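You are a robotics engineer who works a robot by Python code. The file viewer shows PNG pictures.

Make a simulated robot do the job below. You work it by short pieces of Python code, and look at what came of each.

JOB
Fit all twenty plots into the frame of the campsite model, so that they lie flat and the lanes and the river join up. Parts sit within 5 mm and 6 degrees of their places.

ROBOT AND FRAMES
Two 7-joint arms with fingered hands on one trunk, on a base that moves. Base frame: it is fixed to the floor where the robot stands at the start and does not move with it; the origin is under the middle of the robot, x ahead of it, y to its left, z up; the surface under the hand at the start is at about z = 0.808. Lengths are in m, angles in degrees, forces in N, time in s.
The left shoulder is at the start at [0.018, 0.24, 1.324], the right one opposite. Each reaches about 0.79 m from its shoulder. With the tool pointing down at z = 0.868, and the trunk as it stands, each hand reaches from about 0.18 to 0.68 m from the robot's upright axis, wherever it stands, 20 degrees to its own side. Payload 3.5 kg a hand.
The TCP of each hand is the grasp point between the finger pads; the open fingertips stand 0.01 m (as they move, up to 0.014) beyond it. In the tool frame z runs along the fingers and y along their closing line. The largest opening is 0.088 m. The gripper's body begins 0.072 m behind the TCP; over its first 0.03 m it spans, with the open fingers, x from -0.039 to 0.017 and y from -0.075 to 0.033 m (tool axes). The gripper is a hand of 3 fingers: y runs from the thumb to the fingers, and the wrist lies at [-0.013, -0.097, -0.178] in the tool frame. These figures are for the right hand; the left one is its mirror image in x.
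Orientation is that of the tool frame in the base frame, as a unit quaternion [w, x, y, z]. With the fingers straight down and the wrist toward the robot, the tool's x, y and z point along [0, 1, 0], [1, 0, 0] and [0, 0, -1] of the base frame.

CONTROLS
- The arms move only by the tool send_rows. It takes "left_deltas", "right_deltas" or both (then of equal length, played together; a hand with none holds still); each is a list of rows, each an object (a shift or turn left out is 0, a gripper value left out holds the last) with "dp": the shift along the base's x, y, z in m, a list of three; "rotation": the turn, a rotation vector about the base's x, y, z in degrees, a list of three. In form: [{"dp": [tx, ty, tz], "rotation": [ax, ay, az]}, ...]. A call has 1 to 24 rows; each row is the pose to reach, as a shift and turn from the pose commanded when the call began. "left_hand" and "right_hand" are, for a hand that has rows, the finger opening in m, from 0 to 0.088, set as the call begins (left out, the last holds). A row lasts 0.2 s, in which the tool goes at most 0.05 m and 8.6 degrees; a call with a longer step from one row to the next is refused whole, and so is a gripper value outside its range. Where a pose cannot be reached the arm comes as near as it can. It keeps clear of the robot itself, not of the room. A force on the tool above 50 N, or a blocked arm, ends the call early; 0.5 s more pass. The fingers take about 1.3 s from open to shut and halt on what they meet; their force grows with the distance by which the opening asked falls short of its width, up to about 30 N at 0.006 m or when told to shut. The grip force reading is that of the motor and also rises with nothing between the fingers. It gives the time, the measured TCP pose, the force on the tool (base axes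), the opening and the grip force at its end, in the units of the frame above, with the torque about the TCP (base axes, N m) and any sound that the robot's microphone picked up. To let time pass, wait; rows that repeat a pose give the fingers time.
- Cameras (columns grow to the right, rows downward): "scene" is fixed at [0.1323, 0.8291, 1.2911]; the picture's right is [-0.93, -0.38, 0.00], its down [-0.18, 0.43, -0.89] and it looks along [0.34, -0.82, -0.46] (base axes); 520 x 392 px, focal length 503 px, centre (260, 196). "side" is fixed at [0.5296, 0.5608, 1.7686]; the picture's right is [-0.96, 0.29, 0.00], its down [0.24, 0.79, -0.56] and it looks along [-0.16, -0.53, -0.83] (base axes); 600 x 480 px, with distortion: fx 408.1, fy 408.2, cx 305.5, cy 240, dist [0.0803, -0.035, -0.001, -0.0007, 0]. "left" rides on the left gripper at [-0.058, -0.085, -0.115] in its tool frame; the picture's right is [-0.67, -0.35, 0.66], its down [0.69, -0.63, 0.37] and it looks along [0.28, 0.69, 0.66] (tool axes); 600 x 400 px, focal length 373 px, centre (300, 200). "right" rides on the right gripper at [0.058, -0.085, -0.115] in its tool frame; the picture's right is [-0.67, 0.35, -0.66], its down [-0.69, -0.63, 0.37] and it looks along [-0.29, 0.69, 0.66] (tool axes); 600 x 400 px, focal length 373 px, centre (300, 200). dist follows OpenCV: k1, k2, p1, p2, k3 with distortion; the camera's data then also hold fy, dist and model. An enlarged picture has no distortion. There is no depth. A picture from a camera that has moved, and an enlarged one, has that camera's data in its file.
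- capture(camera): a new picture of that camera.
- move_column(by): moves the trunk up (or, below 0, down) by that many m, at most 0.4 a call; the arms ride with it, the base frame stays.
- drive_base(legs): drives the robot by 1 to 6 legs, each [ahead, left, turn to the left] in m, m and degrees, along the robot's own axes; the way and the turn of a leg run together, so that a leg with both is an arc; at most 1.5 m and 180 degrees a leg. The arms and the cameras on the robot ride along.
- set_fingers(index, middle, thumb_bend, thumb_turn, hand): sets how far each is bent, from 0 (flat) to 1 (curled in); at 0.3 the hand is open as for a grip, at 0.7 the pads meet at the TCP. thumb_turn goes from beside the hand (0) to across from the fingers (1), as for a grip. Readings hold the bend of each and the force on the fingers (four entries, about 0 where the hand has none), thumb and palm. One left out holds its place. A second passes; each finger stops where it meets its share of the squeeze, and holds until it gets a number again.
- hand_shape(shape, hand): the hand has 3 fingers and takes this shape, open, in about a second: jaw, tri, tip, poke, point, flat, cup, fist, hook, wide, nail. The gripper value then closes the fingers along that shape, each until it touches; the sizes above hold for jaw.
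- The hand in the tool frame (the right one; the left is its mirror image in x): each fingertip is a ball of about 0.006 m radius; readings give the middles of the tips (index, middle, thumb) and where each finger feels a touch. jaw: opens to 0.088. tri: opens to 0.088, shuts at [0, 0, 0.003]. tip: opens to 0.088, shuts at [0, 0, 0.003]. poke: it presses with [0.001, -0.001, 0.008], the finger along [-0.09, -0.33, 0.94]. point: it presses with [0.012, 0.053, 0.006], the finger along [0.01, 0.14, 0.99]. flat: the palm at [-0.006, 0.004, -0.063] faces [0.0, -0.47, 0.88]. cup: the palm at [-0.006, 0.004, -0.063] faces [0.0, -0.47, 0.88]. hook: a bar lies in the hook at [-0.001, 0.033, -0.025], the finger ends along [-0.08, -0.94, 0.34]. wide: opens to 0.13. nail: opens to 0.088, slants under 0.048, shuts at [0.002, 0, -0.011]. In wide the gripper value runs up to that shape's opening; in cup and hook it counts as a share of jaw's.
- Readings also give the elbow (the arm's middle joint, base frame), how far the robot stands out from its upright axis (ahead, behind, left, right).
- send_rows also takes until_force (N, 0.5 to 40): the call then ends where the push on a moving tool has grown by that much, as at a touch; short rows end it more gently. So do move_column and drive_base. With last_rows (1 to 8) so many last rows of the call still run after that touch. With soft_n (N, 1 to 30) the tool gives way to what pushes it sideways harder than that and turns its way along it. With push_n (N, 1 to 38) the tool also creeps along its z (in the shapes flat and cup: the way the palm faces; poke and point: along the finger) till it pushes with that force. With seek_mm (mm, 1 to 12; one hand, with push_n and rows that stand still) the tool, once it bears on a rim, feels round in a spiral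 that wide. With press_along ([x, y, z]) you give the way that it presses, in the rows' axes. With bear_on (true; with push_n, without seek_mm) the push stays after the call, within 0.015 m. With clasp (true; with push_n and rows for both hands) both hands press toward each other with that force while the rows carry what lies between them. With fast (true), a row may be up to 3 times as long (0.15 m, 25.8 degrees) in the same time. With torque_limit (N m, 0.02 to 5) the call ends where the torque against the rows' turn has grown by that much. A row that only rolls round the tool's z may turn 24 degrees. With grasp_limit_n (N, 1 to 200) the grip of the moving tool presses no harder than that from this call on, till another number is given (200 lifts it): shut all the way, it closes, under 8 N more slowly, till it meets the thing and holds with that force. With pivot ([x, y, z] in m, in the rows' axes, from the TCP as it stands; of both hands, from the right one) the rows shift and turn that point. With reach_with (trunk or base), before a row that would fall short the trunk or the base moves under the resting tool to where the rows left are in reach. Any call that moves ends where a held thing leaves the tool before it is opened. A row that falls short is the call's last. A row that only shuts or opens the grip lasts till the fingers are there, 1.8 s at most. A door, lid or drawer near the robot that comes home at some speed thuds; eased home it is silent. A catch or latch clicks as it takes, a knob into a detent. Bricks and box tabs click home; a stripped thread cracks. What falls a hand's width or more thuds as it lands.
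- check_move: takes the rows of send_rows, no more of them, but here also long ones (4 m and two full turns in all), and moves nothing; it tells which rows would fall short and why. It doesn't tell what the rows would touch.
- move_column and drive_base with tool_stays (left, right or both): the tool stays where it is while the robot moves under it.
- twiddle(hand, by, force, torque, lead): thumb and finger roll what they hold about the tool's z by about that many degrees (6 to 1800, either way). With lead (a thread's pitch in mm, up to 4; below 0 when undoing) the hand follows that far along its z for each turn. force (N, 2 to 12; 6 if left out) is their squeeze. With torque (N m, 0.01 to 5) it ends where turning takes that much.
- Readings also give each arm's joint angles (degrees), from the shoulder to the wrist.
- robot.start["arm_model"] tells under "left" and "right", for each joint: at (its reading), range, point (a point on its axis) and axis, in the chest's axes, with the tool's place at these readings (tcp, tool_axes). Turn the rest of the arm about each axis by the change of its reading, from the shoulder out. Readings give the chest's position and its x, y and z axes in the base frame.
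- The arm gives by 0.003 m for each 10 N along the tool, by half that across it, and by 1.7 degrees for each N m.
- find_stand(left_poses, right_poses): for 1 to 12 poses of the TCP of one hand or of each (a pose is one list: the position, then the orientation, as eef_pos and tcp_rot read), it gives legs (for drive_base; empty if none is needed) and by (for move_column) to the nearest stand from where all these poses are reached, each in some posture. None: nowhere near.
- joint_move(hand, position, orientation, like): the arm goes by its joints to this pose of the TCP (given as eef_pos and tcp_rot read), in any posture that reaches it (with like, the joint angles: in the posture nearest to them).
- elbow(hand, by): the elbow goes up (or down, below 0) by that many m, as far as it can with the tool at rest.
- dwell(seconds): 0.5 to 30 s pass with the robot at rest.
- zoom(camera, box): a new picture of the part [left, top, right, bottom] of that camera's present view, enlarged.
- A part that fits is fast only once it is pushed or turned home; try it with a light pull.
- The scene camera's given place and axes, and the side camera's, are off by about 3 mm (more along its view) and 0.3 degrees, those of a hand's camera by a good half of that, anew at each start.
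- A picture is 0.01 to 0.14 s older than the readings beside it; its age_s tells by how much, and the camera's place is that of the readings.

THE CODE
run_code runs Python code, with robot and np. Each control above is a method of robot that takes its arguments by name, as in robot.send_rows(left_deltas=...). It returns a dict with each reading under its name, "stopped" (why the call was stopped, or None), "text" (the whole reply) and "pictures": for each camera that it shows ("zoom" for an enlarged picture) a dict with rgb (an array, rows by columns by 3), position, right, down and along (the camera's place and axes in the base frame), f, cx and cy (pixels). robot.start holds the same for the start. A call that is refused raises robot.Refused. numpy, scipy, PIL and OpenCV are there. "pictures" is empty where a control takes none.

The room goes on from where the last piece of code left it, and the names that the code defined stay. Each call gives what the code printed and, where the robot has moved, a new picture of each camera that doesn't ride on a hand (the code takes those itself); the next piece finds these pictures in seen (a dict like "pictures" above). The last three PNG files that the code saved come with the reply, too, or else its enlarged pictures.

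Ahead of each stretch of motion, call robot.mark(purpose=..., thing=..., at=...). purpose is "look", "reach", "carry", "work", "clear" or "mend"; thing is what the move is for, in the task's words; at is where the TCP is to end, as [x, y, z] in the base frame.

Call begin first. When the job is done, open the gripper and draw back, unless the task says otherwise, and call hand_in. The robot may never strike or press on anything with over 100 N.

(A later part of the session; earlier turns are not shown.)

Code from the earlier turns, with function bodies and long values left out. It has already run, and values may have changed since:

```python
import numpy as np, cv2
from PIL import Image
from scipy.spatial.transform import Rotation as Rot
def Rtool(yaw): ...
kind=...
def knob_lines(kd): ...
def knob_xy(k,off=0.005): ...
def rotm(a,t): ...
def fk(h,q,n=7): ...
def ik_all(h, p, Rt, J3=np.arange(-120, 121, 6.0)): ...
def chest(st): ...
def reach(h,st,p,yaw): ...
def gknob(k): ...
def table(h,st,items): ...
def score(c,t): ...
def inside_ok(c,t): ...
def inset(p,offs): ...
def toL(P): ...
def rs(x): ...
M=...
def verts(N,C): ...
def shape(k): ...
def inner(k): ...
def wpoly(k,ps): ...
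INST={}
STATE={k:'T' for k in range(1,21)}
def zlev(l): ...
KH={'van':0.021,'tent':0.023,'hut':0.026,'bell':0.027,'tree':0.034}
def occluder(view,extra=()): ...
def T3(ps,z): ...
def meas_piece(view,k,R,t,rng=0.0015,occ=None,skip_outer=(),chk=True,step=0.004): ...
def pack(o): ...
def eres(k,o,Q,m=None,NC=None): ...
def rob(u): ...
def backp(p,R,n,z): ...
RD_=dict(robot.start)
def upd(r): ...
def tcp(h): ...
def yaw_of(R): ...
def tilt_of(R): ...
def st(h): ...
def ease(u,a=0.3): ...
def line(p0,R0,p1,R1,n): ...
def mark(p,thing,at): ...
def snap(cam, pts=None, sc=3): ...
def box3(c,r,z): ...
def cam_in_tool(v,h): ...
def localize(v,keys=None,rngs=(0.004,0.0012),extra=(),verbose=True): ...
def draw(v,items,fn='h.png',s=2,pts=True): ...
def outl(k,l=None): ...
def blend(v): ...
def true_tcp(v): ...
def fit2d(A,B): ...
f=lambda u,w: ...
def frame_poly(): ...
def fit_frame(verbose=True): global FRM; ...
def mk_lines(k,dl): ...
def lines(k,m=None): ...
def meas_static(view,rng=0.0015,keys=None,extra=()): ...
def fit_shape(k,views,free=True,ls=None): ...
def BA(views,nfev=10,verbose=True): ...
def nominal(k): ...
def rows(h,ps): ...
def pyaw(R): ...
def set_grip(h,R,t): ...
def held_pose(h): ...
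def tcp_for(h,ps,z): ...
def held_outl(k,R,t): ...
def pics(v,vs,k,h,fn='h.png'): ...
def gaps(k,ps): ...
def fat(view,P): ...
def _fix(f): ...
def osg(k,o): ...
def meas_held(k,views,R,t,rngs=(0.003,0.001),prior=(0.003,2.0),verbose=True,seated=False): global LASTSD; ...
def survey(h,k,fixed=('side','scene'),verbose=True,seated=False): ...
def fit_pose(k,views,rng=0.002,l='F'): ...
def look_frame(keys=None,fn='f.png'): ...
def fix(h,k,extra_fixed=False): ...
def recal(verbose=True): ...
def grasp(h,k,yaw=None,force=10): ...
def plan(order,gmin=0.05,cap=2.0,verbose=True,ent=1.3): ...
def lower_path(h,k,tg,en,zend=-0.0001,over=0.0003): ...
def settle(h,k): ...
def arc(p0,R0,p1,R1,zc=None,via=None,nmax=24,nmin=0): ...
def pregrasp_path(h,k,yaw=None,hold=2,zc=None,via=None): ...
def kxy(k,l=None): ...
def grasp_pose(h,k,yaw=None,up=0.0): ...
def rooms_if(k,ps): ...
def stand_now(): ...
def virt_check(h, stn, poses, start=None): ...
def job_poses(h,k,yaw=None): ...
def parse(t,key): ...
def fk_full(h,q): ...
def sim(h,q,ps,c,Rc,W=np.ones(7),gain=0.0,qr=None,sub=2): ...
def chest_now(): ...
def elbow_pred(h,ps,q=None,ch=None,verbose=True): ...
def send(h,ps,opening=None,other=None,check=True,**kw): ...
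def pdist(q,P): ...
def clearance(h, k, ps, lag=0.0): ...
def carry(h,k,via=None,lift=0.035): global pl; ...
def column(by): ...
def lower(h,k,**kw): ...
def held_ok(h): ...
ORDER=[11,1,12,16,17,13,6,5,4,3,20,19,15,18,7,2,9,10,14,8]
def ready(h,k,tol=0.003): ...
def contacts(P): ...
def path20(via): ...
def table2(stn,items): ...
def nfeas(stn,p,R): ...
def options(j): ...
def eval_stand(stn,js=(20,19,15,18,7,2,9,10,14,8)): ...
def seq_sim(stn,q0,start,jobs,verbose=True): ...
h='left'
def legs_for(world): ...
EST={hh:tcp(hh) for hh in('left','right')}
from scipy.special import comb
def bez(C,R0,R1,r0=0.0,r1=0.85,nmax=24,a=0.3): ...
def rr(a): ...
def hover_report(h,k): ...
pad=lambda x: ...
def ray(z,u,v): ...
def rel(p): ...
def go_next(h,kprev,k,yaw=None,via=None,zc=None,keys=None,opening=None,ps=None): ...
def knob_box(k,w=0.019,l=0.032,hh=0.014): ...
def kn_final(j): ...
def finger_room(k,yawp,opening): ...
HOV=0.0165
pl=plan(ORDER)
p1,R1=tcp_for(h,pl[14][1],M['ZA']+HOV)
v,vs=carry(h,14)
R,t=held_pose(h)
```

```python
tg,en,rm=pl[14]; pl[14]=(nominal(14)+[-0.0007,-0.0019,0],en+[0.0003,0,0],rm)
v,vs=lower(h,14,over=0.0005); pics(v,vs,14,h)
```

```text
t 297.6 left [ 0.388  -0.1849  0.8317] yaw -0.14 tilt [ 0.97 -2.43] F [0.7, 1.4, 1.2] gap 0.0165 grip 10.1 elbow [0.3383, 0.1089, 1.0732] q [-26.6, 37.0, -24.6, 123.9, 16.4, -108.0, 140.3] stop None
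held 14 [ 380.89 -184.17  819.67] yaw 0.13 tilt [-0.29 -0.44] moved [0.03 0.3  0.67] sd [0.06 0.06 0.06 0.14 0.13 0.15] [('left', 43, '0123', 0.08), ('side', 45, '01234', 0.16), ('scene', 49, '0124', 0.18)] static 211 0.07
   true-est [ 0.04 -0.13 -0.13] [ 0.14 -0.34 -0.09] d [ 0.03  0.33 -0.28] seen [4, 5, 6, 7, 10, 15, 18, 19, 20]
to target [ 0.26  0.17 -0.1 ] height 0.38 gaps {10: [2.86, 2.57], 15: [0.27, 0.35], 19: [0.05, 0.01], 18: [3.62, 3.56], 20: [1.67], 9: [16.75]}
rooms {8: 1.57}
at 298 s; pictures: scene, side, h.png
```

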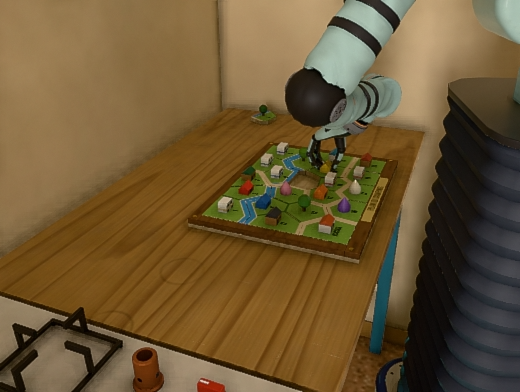

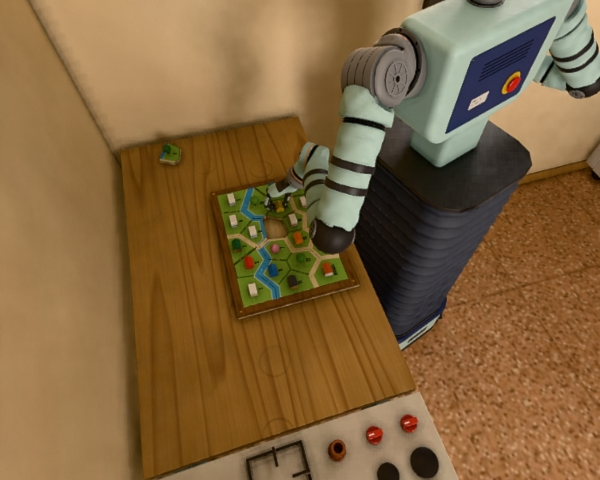

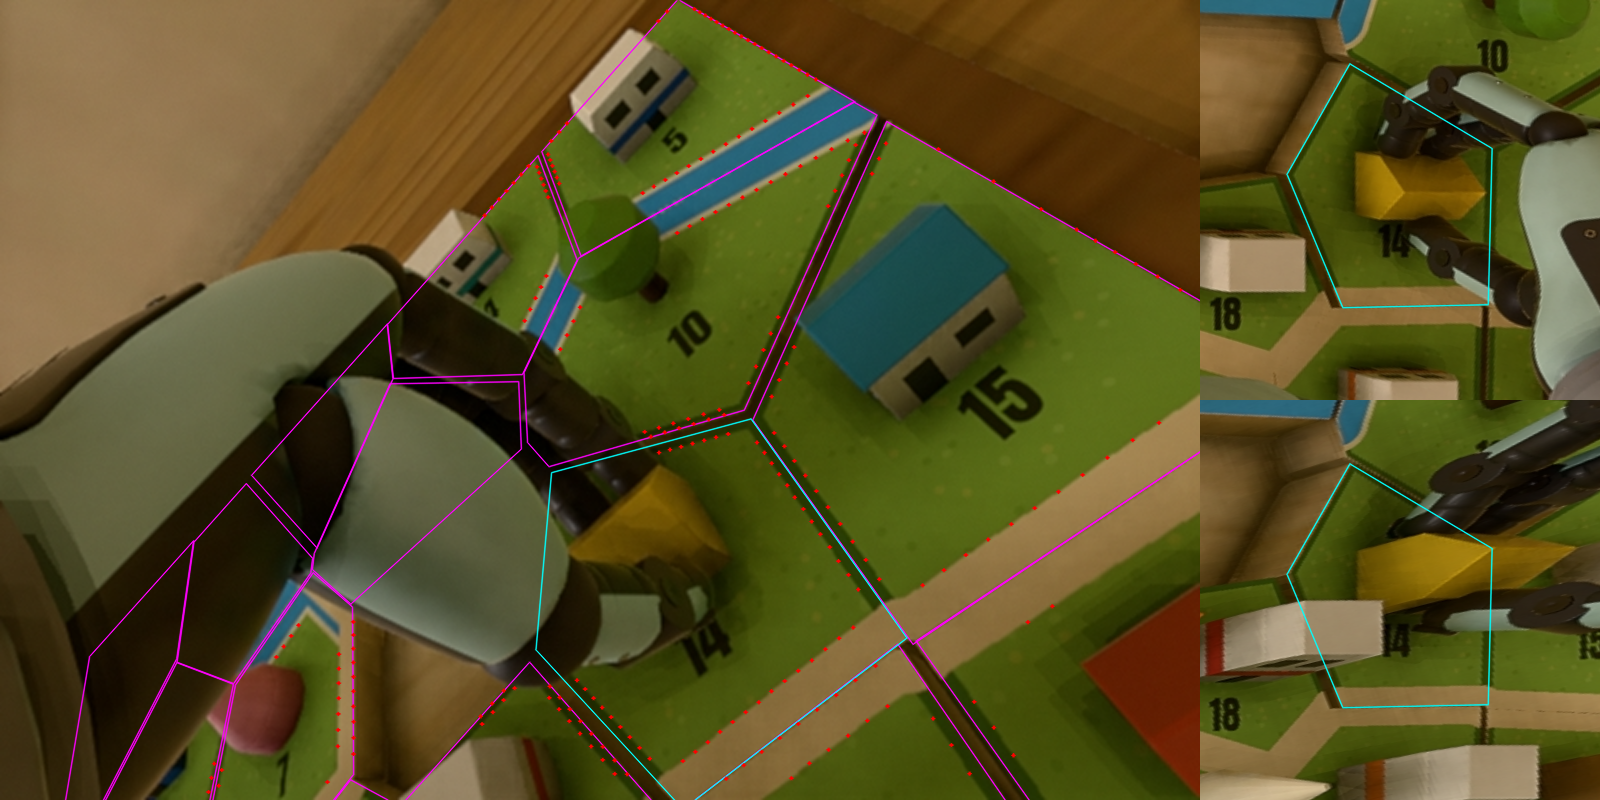

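```python
s=stand_now(); print(s,kxy(8),INST[(8,'T')])
def jp(y):
    J=job_poses(h,8,y); return [grasp_pose(h,8,y,0.036),J[1],J[2],(J[4][0]+[0,0,0.052],J[4][1]),J[4]]
for dz in(0,-0.04,-0.06,-0.08,-0.10):
    for y in(-30,-45):
        print(dz,y,virt_check(h,(s[0],s[1],s[2],s[3]+dz),[(EST[h][0]+[0.05,-0.05,0.04+dz*0],EST[h][1])]+jp(y))[:170])
for stn in((s[0],s[1]-0.03,-82,s[3]),(s[0],s[1]-0.05,-85,s[3]),(s[0]+0.015,s[1]-0.05,-85,s[3])):
    for y in(-30,-45,-60):
        print(stn,y,virt_check(h,stn,[(EST[h][0]+[0.05,-0.05,0.04],EST[h][1])]+jp(y))[:170])
```

```text
(-0.0169, -0.1147, -71.7, -0.02159999999999984) [ 0.6715 -0.51  ] [  0.6714  -0.5104 -17.8876]
0 -30 left hand would fall short: row 2, 3, 4 (row 2: the arm is stretched; short by 0.005 m and 0.0 degrees; another posture of the arm reaches the last pose; with reach_with 
0 -45 left hand would fall short: row 2, 3, 4 (row 2: the arm is stretched; short by 0.005 m and 1.0 degrees; another posture of the arm reaches the last pose; with reach_with 
-0.04 -30 left hand would fall short: row 3, 5 (row 3: the arm is stretched; short by 0.006 m and 0.0 degrees; another posture of the arm reaches the last pose; with reach_with the
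-0.04 -45 left hand would fall short: row 3 (row 3: the arm is stretched; short by 0.005 m and 0.0 degrees; another posture of the arm reaches the last pose; with reach_with the ro
-0.06 -30 left hand would fall short: row 5 (row 5: joint 4 at its end (1 is at the shoulder); short by 0.041 m and 2.0 degrees; another posture of the arm reaches the last pose; w
-0.06 -45 left hand would fall short: row 5 (row 5: joint 4 at its end (1 is at the shoulder); short by 0.033 m and 1.0 degrees; another posture of the arm reaches the last pose; w
-0.08 -30 left hand would fall short: row 5, 6 (row 5: joint 4 at its end (1 is at the shoulder); short by 0.063 m and 3.0 degrees; another posture of the arm reaches the last pose
-0.08 -45 left hand would fall short: row 5, 6 (row 5: joint 4 at its end (1 is at the shoulder); short by 0.058 m and 2.0 degrees; another posture of the arm reaches the last pose
-0.1 -30 left hand would fall short: row 5, 6 (row 5: joint 4 at its end (1 is at the shoulder); short by 0.081 m and 3.0 degrees; another posture of the arm reaches the last pose
-0.1 -45 left hand would fall short: row 5, 6 (row 5: joint 4 at its end (1 is at the shoulder); short by 0.079 m and 3.0 degrees; another posture of the arm reaches the last pose
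(-0.0169, -0.1447, -82, -0.02159999999999984) -30 every row is in reach
(-0.0169, -0.1447, -82, -0.02159999999999984) -45 every row is in reach
(-0.0169, -0.1447, -82, -0.02159999999999984) -60 every row is in reach
(-0.0169, -0.1647, -85, -0.02159999999999984) -30 every row is in reach
(-0.0169, -0.1647, -85, -0.02159999999999984) -45 every row is in reach
(-0.0169, -0.1647, -85, -0.02159999999999984) -60 every row is in reach
(-0.001899999999999999, -0.1647, -85, -0.02159999999999984) -30 every row is in reach
(-0.001899999999999999, -0.1647, -85, -0.02159999999999984) -45 every row is in reach
(-0.001899999999999999, -0.1647, -85, -0.02159999999999984) -60 every row is in reach
at 298 s; pictures: scene, side
```

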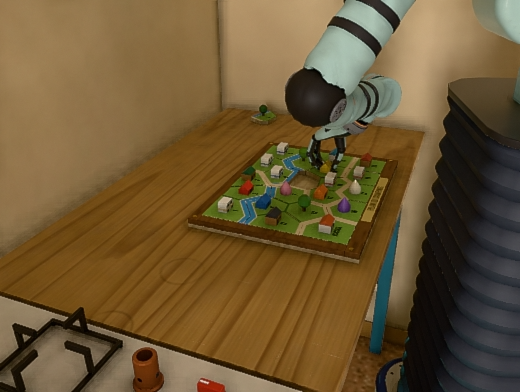

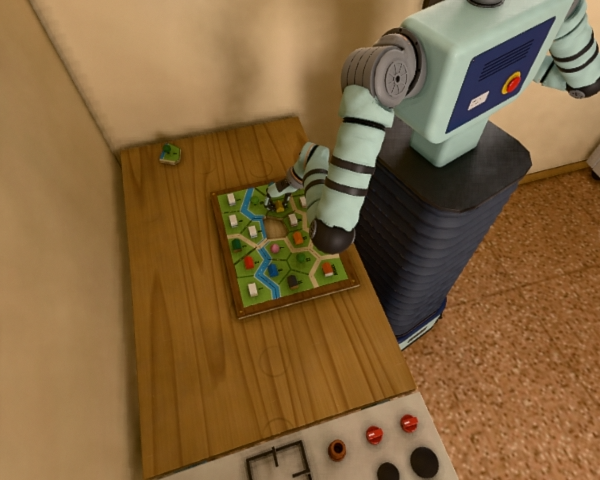

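```python
k=8; yaw=-55; s=stand_now(); stn=(-0.012,-0.158,-84,s[3])
print(virt_check(h,stn,[(EST[h][0]+[0.05,-0.05,0.04],EST[h][1])]+jp(yaw))[:200])
Ra=Rot.from_euler('z',s[2]-stn[2],degrees=True).as_matrix()
pt=np.array([0.660,-0.487,0.892]); pa=np.r_[s[:2],0]+Ra@(pt-np.r_[stn[:2],0]); RA=Ra@Rtool(yaw); print(pa)
settle(h,14)
ps=[EST[h]]*2+arc(*EST[h],pa,RA,zc=0.894,nmax=22)
# fingertips against the knobs on the way out
def tip_room(ps,opening):
    best=(9,None); pp=[EST[h]]+ps
    for (a,Ra_),(b,Rb_) in zip(pp[:-1],pp[1:]):
        for u in(0.25,0.5,0.75,1):
            p=a+(b-a)*u; t=opening/2+0.007; P=p+np.array([[0,-t,0.003],[-0.005,t,0.003],[0.009,t,0.003]])@Rb_.T
            for j,l in STATE.items():
                if l not in'TF': continue
                d=np.hypot(np.maximum(np.linalg.norm(P[:,:2]-kxy(j),axis=1)-0.013,0),np.maximum(P[:,2]-zlev(l)-KH[kind[j]],0)).min()-0.006
                if d<best[0]: best=(d,j)
    return best
print(len(ps),tip_room(ps,0.042),robot.check_move(left_deltas=rows(h,ps))['text'].split('\n')[0])
assert tip_room(ps,0.042)[0]>0.003
mark('reach','plot 8',grasp_pose(h,8,yaw)[0])
r=send(h,ps,0.042)
L=legs_for([(stn[0]-s[0],stn[1]-s[1],stn[2]-s[2])]); print(L)
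r=upd(robot.drive_base(legs=L)); print(r['stopped'],stand_now())
EST={hh:tcp(hh) for hh in('left','right')}; st('left'); st('right')
look_frame([7,13,15,18,19,9,10,14],None); print(gaps(14,INST[(14,'F')]))
v=fix(h,8); draw(v,[(outl(8),(255,0,255))])
```

```text
every row is in reach
[ 0.7098 -0.293   0.892 ]
15 (np.float64(0.0074350948649890385), 14) every row is in reach
   elbow pred left end [ 0.5  -0.01  1.2 ] q [  8  73 -31  69  68 -34  43] min y -0.012 min z over table 1.075
t 302.7 left [ 0.7089 -0.2925  0.8916] yaw -42.46 tilt [-0.03  0.36] F [0.8, -1.0, -0.2] gap 0.0415 grip 0.1 elbow [0.4996, -0.0092, 1.2014] q [6.8, 72.5, -28.5, 70.2, 65.8, -35.1, 44.6] stop None
[[np.float64(0.0434), np.float64(-0.0043), -12.299999999999997]]
None (-0.0117, -0.1568, -84.0, -0.02059999999999995)
t 304.5 left [ 0.661  -0.4863  0.891 ] yaw -54.62 tilt [0.04 0.25] F [0.6, 0.3, 0.4] gap 0.0415 grip 0.0 elbow [0.5148, -0.1673, 1.203] q [6.8, 72.5, -28.5, 70.2, 65.9, -35.1, 44.6] stop None
t 304.5 right [-0.3107 -0.4627  0.9003] yaw -84.73 tilt [ 0.12 -0.11] F [0.0, -0.4, 0.2] gap 0.0409 grip 0.0 elbow [-0.4434, -0.0996, 1.0943] q [-27.9, 39.2, -4.7, 130.4, 37.8, -68.0, 42.5] stop None
frame check  15:[-0.12 -0.19 -0.3 ] n89 r0.05 14:[-0.36 -0.05 -0.03] n91 r0.13
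{10: [3.13, 2.81], 15: [0.45, 0.28], 19: [-0.41, -0.39], 18: [3.51, 3.47], 20: [1.37], 9: [17.08]}
fix true-est [-1.18 -1.26 -0.78] [0.05 0.11 0.01] d [ 1.15 -0.47 -0.4 ] {8: (67, 0.05)}
at 304 s; pictures: scene, side, h.png
```

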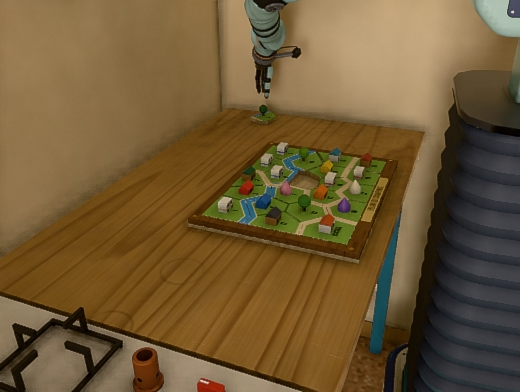

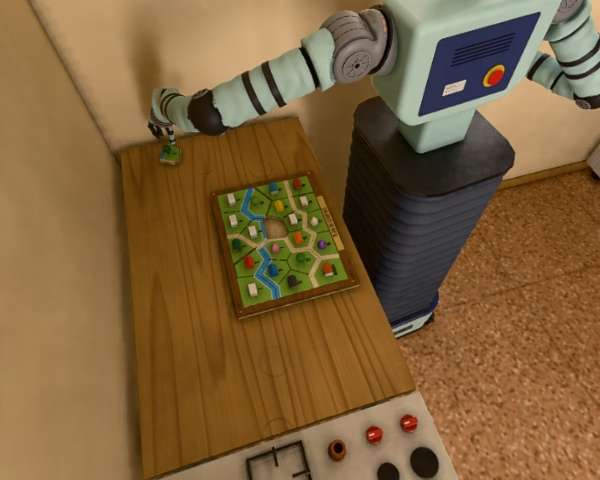

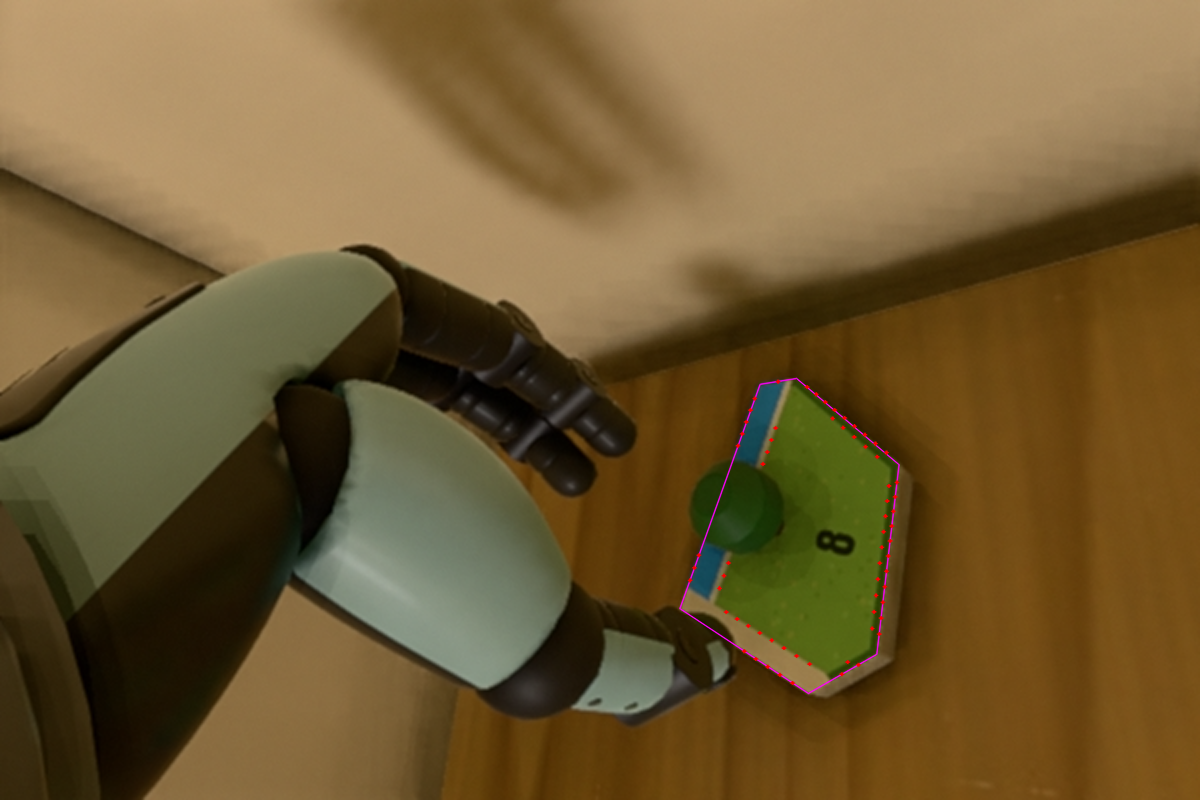

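```python
pg,Rg=grasp_pose(h,8,yaw); p0,R0=EST[h]
ps=bez([p0,np.r_[pg[:2],p0[2]-0.008],pg+[0,0,0.03],pg],R0,Rg,r1=0.6); 
if len(ps)<6:
    C=np.array([p0,np.r_[pg[:2],p0[2]-0.008],pg+[0,0,0.03],pg]); ps=[(sum(comb(3,i)*u**i*(1-u)**(3-i)*C[i] for i in range(4)),Rg) for u in [float(ease((i+1)/6,0.35)) for i in range(6)]]
print([(p-pg).round(4).tolist() for p,_ in ps],tip_room(ps,0.042))
r=send(h,ps)
r=send(h,[EST[h]],0.0,check=False,grasp_limit_n=10); print(RD_['left_finger forces'],RD_['left_touch'])
R,t=T3(INST[(8,'T')],M['ZT']); STATE[8]='H'; set_grip(h,R,t); v,vs=survey(h,8); print(held_ok(h)); pics(v,vs,8,h)
pl=plan(ORDER); p1,R1=tcp_for(h,pl[8][1],M['ZA']+HOV)
for via in(None,[0.57,-0.27]):
    ps=arc(*EST[h],p1,R1,zc=p1[2]+0.04,via=via); print(len(ps),clearance(h,8,ps))
    print(robot.check_move(left_deltas=rows(h,ps))['text'].split('\n')[0]); y,z,o=elbow_pred(h,ps); print(o[-6::2].round(2))
```

```text
[[-0.0085, 0.0198, 0.0532], [-0.0044, 0.0103, 0.0473], [-0.0013, 0.003, 0.0356], [-0.0001, 0.0003, 0.0197], [-0.0, 0.0, 0.0053], [0.0, 0.0, 0.0]] (np.float64(0.008772108310317477), 8)
t 306.3 left [ 0.67   -0.5109  0.8365] yaw -54.98 tilt [ 0.03 -0.11] F [0.7, -0.5, -0.8] gap 0.0415 grip 0.1 elbow [0.4875, -0.2122, 1.1584] q [16.7, 60.9, -32.4, 49.5, 72.1, -29.0, 25.4] stop None
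t 307.8 left [ 0.6701 -0.5108  0.8367] yaw -54.98 tilt [ 0.14 -0.07] F [-0.5, -1.3, 0.8] gap 0.0186 grip 6.6 elbow [0.4867, -0.2147, 1.1574] q [16.7, 60.9, -32.4, 49.5, 72.0, -29.0, 25.5] stop None
[3.0, 0.5, 0.0, 0.1, 3.7, 0.0] [[-0.0037, 0.0099, 0.0031], [0.0073, 0.0098, 0.0036], [0.0006, -0.013, 0.0024]]
nothing seen
held 8 [ 670.16 -508.46  811.36] yaw -18.16 tilt [0.06 0.02] moved [-2.3   0.31 -0.74] sd [0.07 0.17 0.11 0.11 0.13 0.14] [('left', 87, '012345', 0.04), ('side', 87, '02345', 0.07), ('scene', 81, '01235', 0.07)] 
   true-est [-0.47  1.85  0.8 ] [-0.05 -0.06  0.03] d [ 0.9  -0.19 -1.11] seen []
True
8 target [-2.23 -1.12  0.01] entry [1.26 0.   0.  ] room 1.55 {7: [2.25, 1.81], 9: [3.6, 3.62], 10: [1.93, 1.99], 14: [1.42, 1.47], 18: [0.05, 0.05], 13: [1.24, 1.3], 4: [27.96]}
room {8: 1.55}
19 (np.float64(0.007969212961880589), 18)
every row is in reach
   elbow pred left end [0.32 0.14 1.21] q [-66  34   1 127 -12 -40  96] min y -0.209 min z over table 1.164
[[-66.    45.85   5.17 133.97  -1.13 -47.45  99.54   0.38   0.12   1.23]
 [-66.    38.28   4.18 135.22  -8.23 -42.76  97.3    0.34   0.13   1.22]
 [-66.    34.85   1.03 128.46 -11.79 -40.15  95.71   0.33   0.13   1.21]]
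20 (np.float64(0.007969212961880589), 18)
every row is in reach
   elbow pred left end [0.28 0.14 1.19] q [-66  24   6 127  -2 -36  75] min y -0.209 min z over table 1.164
[[-66.    36.64  10.2  133.17   4.14 -41.1   84.45   0.34   0.13   1.22]
 [-66.    28.65   8.53 134.81   0.97 -39.27  79.56   0.3    0.14   1.2 ]
 [-66.    24.69   6.37 128.33  -1.62 -36.51  75.99   0.28   0.14   1.19]]
at 308 s; pictures: scene, side, h.png
```

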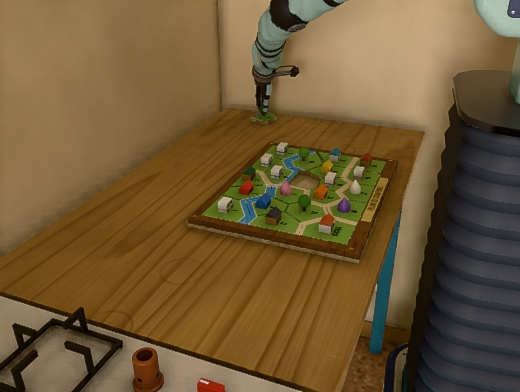

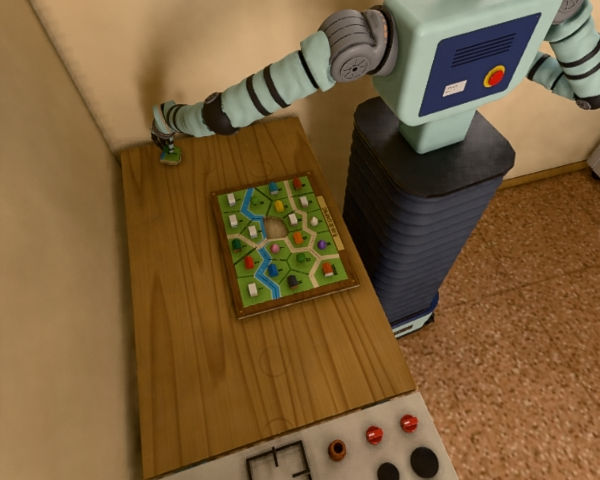

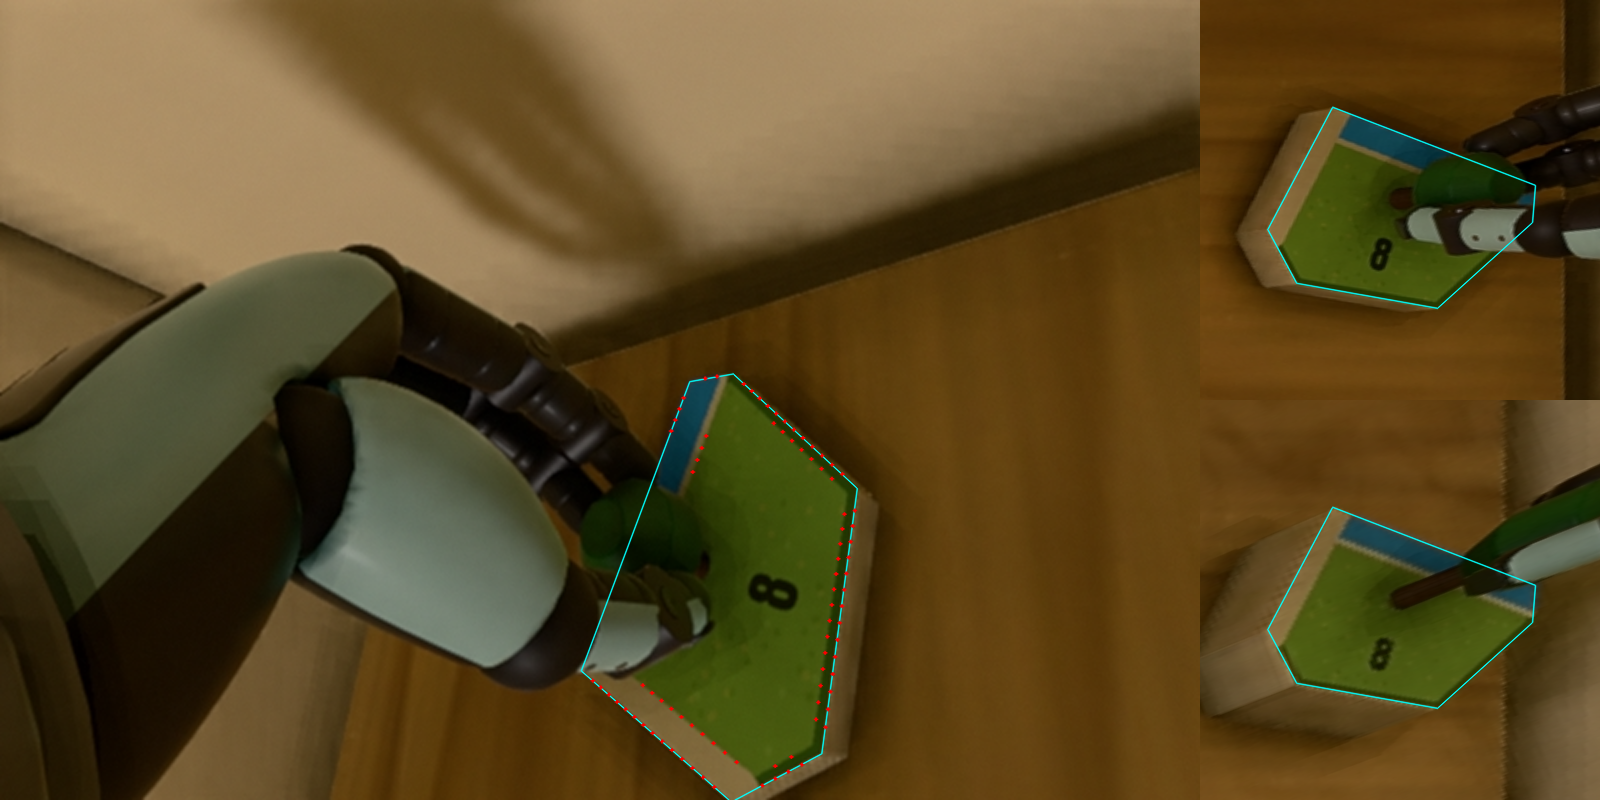

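```python
from scipy.optimize import minimize
def mingap(k,p): return min(min(x) for j,x in gaps(k,p).items())
best=max(((mingap(8,nominal(8)+[dx*1e-3,dy*1e-3,da])-0.05*np.hypot(dx,dy)-0.05*abs(da),dx,dy,da) for dx in np.arange(-1.5,1.01,0.1) for dy in np.arange(-2,0.6,0.2) for da in(-0.3,0,0.3)))
c8=nominal(8)+[best[1]*1e-3,best[2]*1e-3,best[3]]; print(best,gaps(8,c8))
pl[8]=(c8,c8.copy(),1.5); mark('carry','plot 8',tcp_for(h,c8,M['ZA'])[0])
p1,R1=tcp_for(h,c8,M['ZA']+HOV); ps=[EST[h]]+arc(*EST[h],p1,R1,zc=p1[2]+0.043,nmax=23); print(len(ps),clearance(h,8,ps))
r=send(h,ps); v,vs=hover_report(h,8); print(ready(h,8),RD_['left_finger forces']); pics(v,vs,8,h)
R,t=held_pose(h); print('now',gaps(8,np.r_[t[:2],pyaw(R)]))
```

```text
(np.float64(1.4790983005625054), np.float64(-0.4999999999999991), np.float64(-1.0000000000000002), 0.3) {7: [1.76, 1.55], 9: [2.05, 1.7], 10: [1.67, 1.68], 14: [2.52, 2.35], 18: [1.87, 1.63], 13: [2.45, 2.41], 4: [26.32]}
20 (np.float64(0.008427281412945367), 18)
   elbow pred left end [0.32 0.14 1.21] q [-66  34   1 127 -12 -40  95] min y -0.215 min z over table 1.157
t 313.6 left [ 0.4227 -0.1197  0.8607] yaw -36.67 tilt [ 0.15 -0.05] F [-0.1, -0.2, -1.4] gap 0.0165 grip 9.9 elbow [0.4936, 0.0029, 1.2833] q [-52.8, 81.0, -42.6, 128.8, -19.3, -75.5, 165.0] stop None
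held 8 [ 424.77 -117.92  835.96] yaw -0.95 tilt [-0.38 -1.38] moved [ 1.59  1.25 -0.29] sd [0.04 0.07 0.07 0.1  0.15 0.12] [('left', 78, '02345', 0.04), ('side', 51, '02345', 0.08), ('scene', 64, '02345', 0.05)] static 226 0.05
   true-est [ 0.3  -0.57  0.57] [-0.07 -0.08 -0.27] d [ 0.29  0.17 -0.56] seen [2, 3, 4, 5, 10, 14, 15, 18]
to entry [-1.95 -0.6 ] 1.29 height 16.66
True [7.8, 2.6, 0.0, 0.1, 9.6, 0.0]
now {7: [1.2, -0.04], 9: [-0.63, 0.69], 10: [1.59, 1.9], 14: [3.39, 4.2], 18: [3.48, 4.34], 13: [3.28, 3.69], 4: [25.52]}
at 314 s; pictures: scene, side, h.png
```

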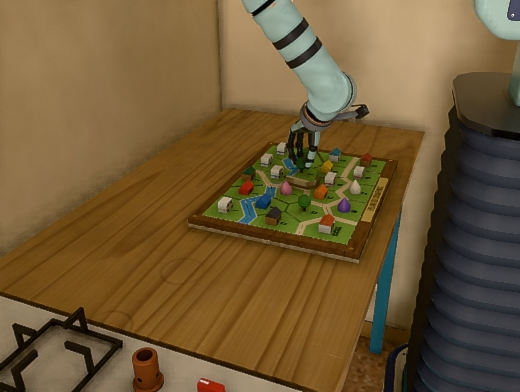

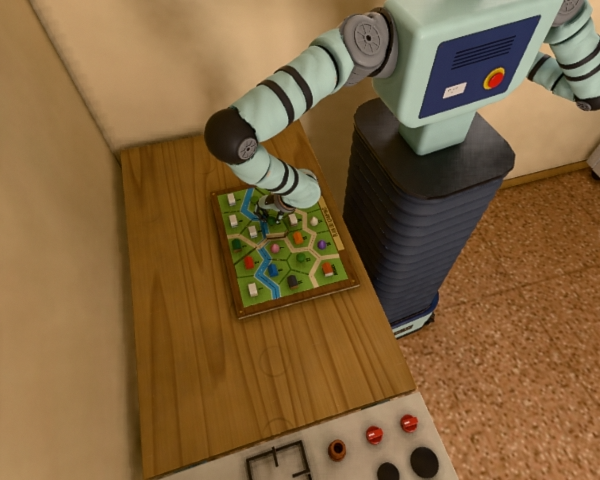

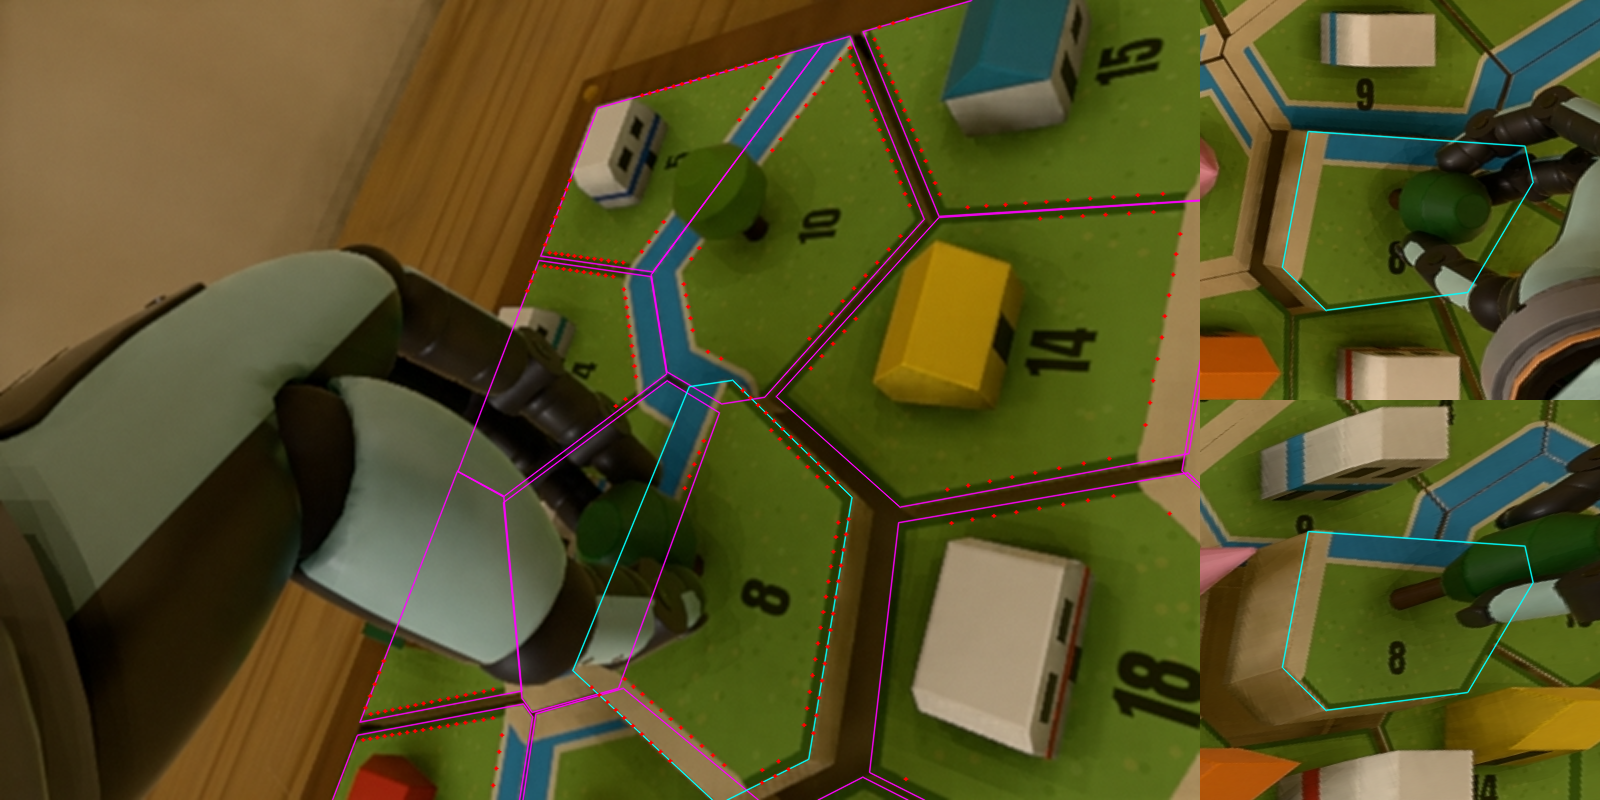

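```python
pl[8]=(c8,c8+[-0.0003,0,0],1.5)
v,vs=lower(h,8,over=0.0,zend=-0.0003); pics(v,vs,8,h)
```

```text
t 315.7 left [ 0.4215 -0.12    0.8447] yaw -35.48 tilt [-0.34 -1.34] F [-0.1, -0.1, 0.1] gap 0.0176 grip 6.6 elbow [0.4875, 0.0139, 1.2691] q [-51.3, 77.4, -43.3, 125.3, -21.1, -73.6, 165.2] stop None
held 8 [ 422.79 -117.67  819.62] yaw 2.82 tilt [-0.22  0.25] moved [-0.15  0.56  0.24] sd [0.05 0.07 0.08 0.11 0.19 0.14] [('left', 39, '02345', 0.03), ('side', 30, '02345', 0.05), ('scene', 31, '0235', 0.04)] static 267 0.05
   true-est [0.24 0.27 0.45] [0.08 0.28 0.07] d [0.29 0.3  0.04] seen [2, 3, 4, 5, 7, 9, 10, 14, 15, 18]
to target [ 0.03 -0.85 -2.49] height 0.33 gaps {7: [0.18, 2.01], 9: [3.61, -0.05], 10: [2.9, 2.39], 14: [4.47, 2.45], 18: [2.73, 0.43], 13: [2.12, 1.28], 4: [25.49]}
Traceback (most recent call last):
  File "code134", line 3, in <module>
    v,vs=lower(h,8,over=0.0,zend=-0.0003); pics(v,vs,8,h)
         ~~~~~^^^^^^^^^^^^^^^^^^^^^^^^^^^
  File "code55", line 6, in lower
    print('to target',((tg-ps)*[1e3,1e3,1]).round(2),'height %.2f'%((t[2]-M['ZA'])*1e3),'gaps',gaps(k,ps)); print('rooms',rooms_if(k,ps)); return v,vs
                                                                                                                          ~~~~~~~~^^^^^^
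  File "code42", line 4, in rooms_if
    try: o=plan(ORDER,verbose=False)
           ~~~~^^^^^^^^^^^^^^^^^^^^^
  File "code35", line 25, in plan
    x=linprog(c,np.array(A),np.array(B),bounds=bd,method='highs').x; out={}
      ~~~~~~~^^^^^^^^^^^^^^^^^^^^^^^^^^^^^^^^^^^^^^^^^^^^^^^^^^^^
ValueError: Invalid input for linprog: A_ub must have exactly two dimensions, and the number of columns in A_ub must be equal to the size of c
at 316 s; pictures: scene, side, 1687_zoom.png, 1689_zoom.png, 1691_zoom.png
```

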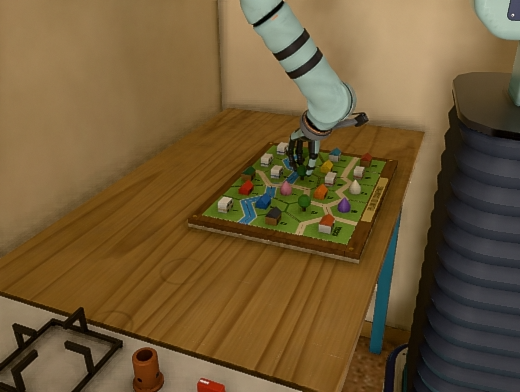

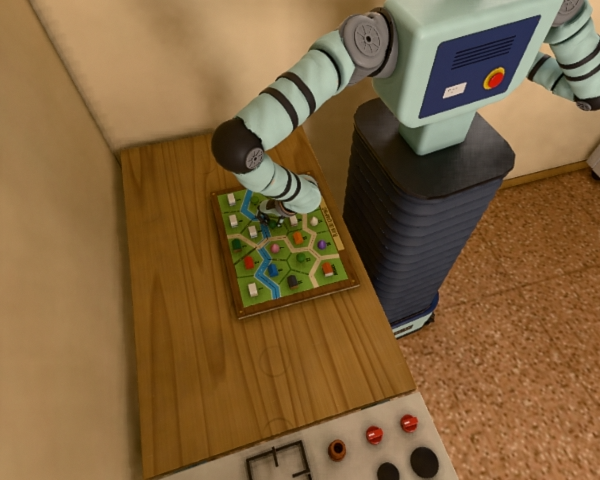

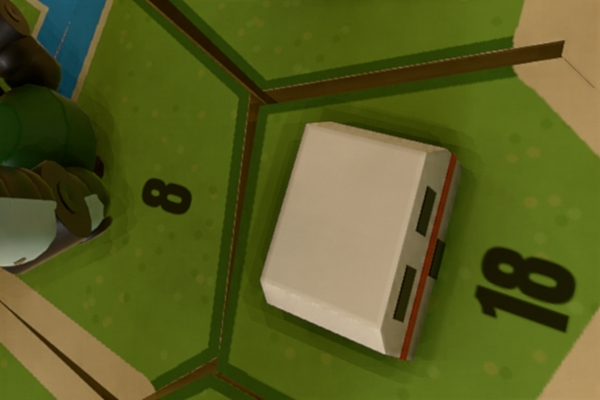

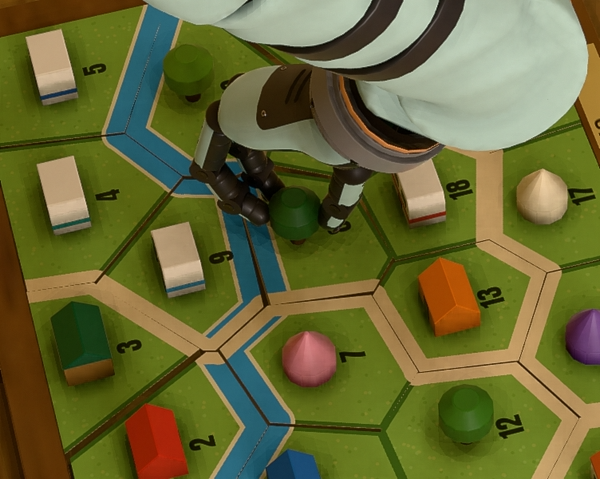

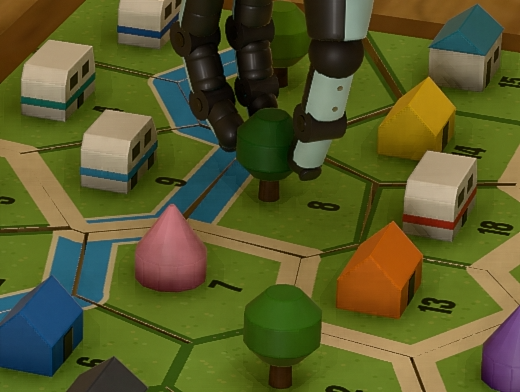

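```python
p0,R0=EST[h]; pe=np.array([0.40,-0.43,0.96]); Re=Rtool(-70)
settle(h,8)
def path_out():
    C=np.array([p0,p0+[0,0,0.085],[0.44,-0.20,0.90],pe]); t=np.linspace(0,1,600); P=sum((comb(3,i)*t**i*(1-t)**(3-i))[:,None]*C[i] for i in range(4))
    s=np.r_[0,np.cumsum(np.linalg.norm(np.diff(P,axis=0),axis=1))]; N=14; rv=Rot.from_matrix(Re@R0.T).as_rotvec(); out=[]
    for i in range(1,N+1):
        w=float(ease(i/N,0.4)); u=float(ease((i/N-0.25)/0.75,0.3))
        out.append((np.array([np.interp(w*s[-1],s,P[:,j]) for j in range(3)]),Rot.from_rotvec(rv*u).as_matrix()@R0))
    return out
ps=[EST[h]]*2+path_out(); print([p.round(3).tolist() for p,_ in ps[2:9]])
tr=tip_room(ps,0.042); print(tr,robot.check_move(left_deltas=rows(h,ps))['text'].split('\n')[0])
assert tr[0]>0.003
mark('clear','plot 8',pe); r=send(h,ps,0.042)
vs=look_frame(None,'f.png')
for j in range(1,21): d=(INST[(j,'F')]-nominal(j))*[1e3,1e3,1]; print(j,'off %.1f mm %.1f deg'%(np.hypot(*d[:2]),d[2]),end=' | ')
```

```text
[[0.421, -0.12, 0.849], [0.422, -0.121, 0.86], [0.423, -0.127, 0.878], [0.424, -0.145, 0.896], [0.426, -0.176, 0.909], [0.425, -0.216, 0.917], [0.423, -0.258, 0.924]]
(np.float64(0.008159906606259516), 8) every row is in reach
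   elbow pred left end [ 0.53 -0.13  1.28] q [ -2  89 -35 132  37 -62 102] min y -0.133 min z over table 1.266
t 320.3 left [ 0.3997 -0.43    0.9593] yaw -69.97 tilt [ 0.49 -0.15] F [0.9, -0.7, -0.1] gap 0.0411 grip 0.0 elbow [0.5322, -0.1356, 1.2746] q [-2.6, 88.6, -34.3, 133.0, 36.0, -63.3, 102.8] stop None
frame check  20:[ 0.   -0.06 -0.01] n83 r0.09
1 off 0.7 mm -0.0 deg | 2 off 1.4 mm 0.1 deg | 3 off 1.5 mm -0.2 deg | 4 off 0.6 mm 0.3 deg | 5 off 1.4 mm 0.0 deg | 6 off 0.7 mm 0.0 deg | 7 off 1.1 mm 0.6 deg | 8 off 0.6 mm 2.7 deg | 9 off 1.0 mm 0.0 deg | 10 off 1.9 mm 0.4 deg | 11 off 0.3 mm 0.0 deg | 12 off 0.3 mm -0.2 deg | 13 off 1.0 mm 0.2 deg | 14 off 2.4 mm 0.1 deg | 15 off 1.9 mm -0.1 deg | 16 off 0.9 mm -0.2 deg | 17 off 0.9 mm -0.1 deg | 18 off 1.4 mm -0.0 deg | 19 off 0.9 mm 0.1 deg | 20 off 1.0 mm 0.0 deg |
at 320 s; pictures: scene, side, f.png
```

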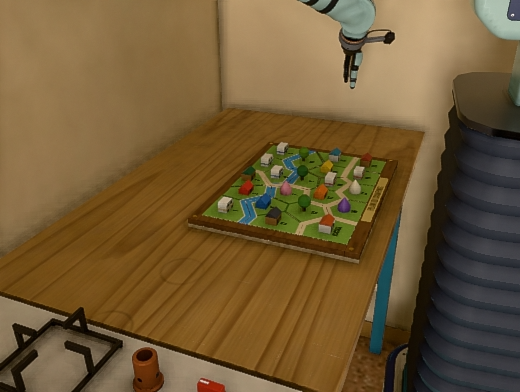

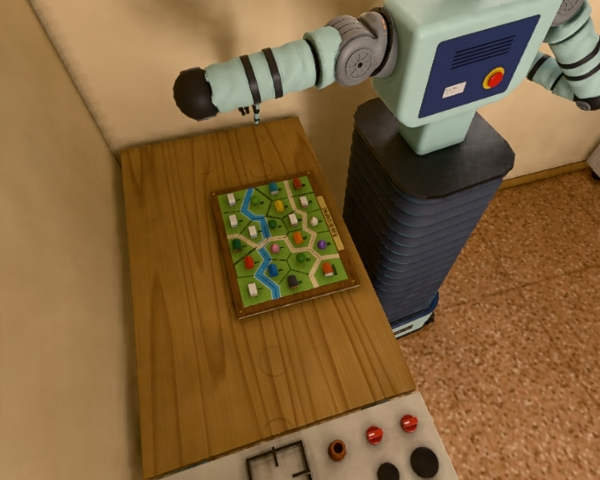

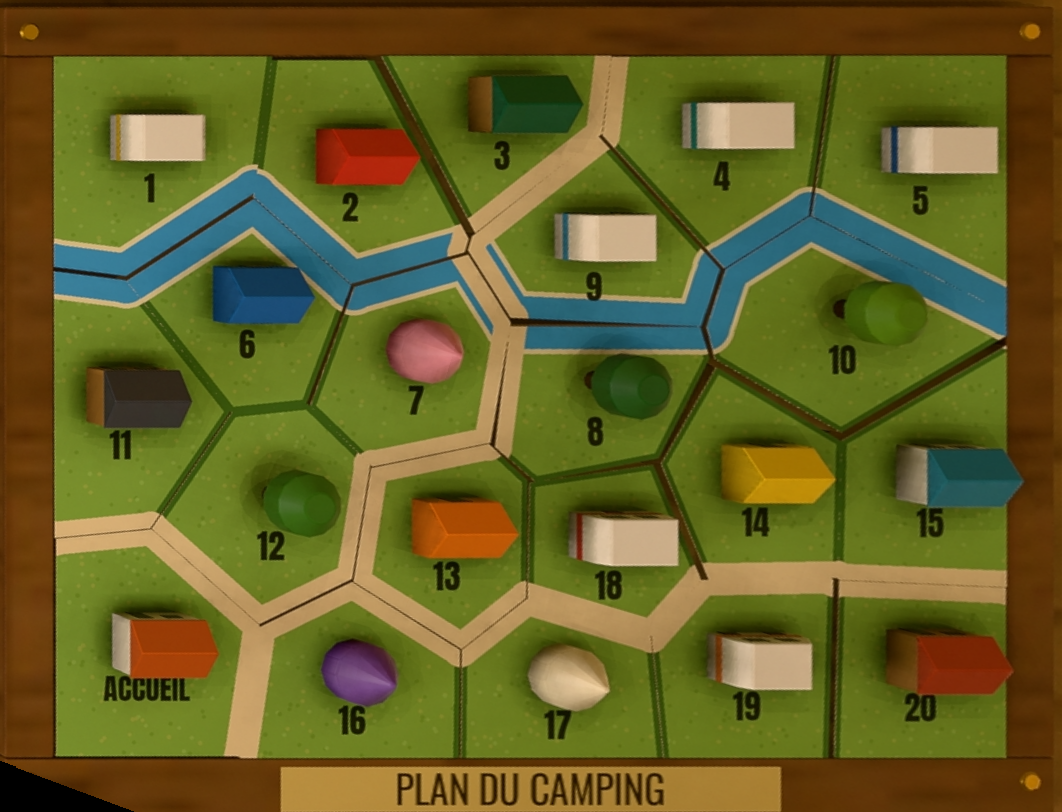

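```python
keep={j:INST[(j,'F')].copy() for j in range(1,21)}; res=[]
cs=[np.array(robot.start['pictures'][c]['position']) for c in('side','scene')]
for j in range(1,21):
    q=[]
    for w in vs:
        INST[(j,'F')]=keep[j].copy(); o=fit_pose(j,[w]); q.append(INST[(j,'F')].copy() if o else None)
    INST[(j,'F')]=keep[j].copy()
    if q[0] is None or q[1] is None: res.append((j,None)); continue
    g=[(keep[j][:2]-c[:2])/(c[2]-M['ZA']) for c in cs]; dg=g[1]-g[0]
    res.append((j,round(float((q[1][:2]-q[0][:2])@dg/(dg@dg)*1e3),2)))
print('height over the seated level, mm:',res)
ims=[robot.zoom(camera='scene',box=b)['pictures']['zoom']['rgb'] for b in([185,135,305,225],[285,135,405,225],[185,175,305,265],[280,175,400,265])]
Image.fromarray(np.vstack([np.hstack(ims[:2]),np.hstack(ims[2:])])).save('z.png')
```

```text
height over the seated level, mm: [(1, -0.02), (2, 0.09), (3, 0.12), (4, 0.21), (5, 0.19), (6, 0.15), (7, 0.29), (8, 0.18), (9, 0.1), (10, 0.15), (11, -0.04), (12, 0.13), (13, 0.13), (14, 0.2), (15, 0.16), (16, -0.01), (17, 0.1), (18, 0.17), (19, 0.04), (20, 0.1)]
at 320 s; pictures: z.png
```

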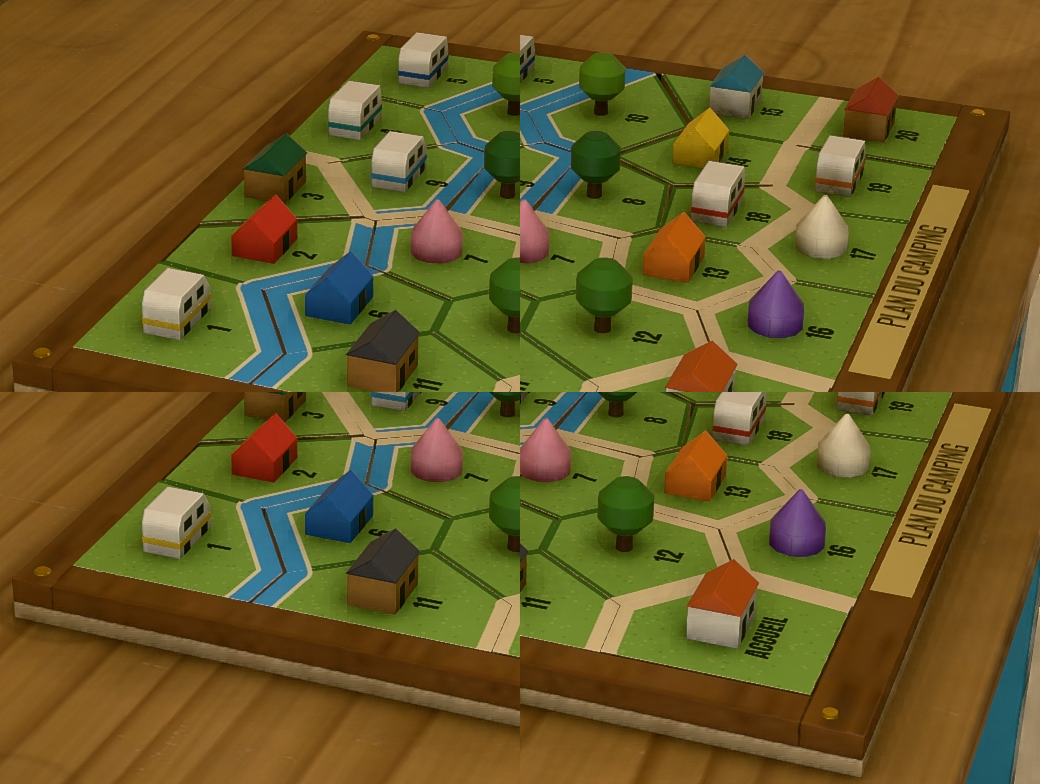

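Request:
hand_in()

```text
Handed in.
```

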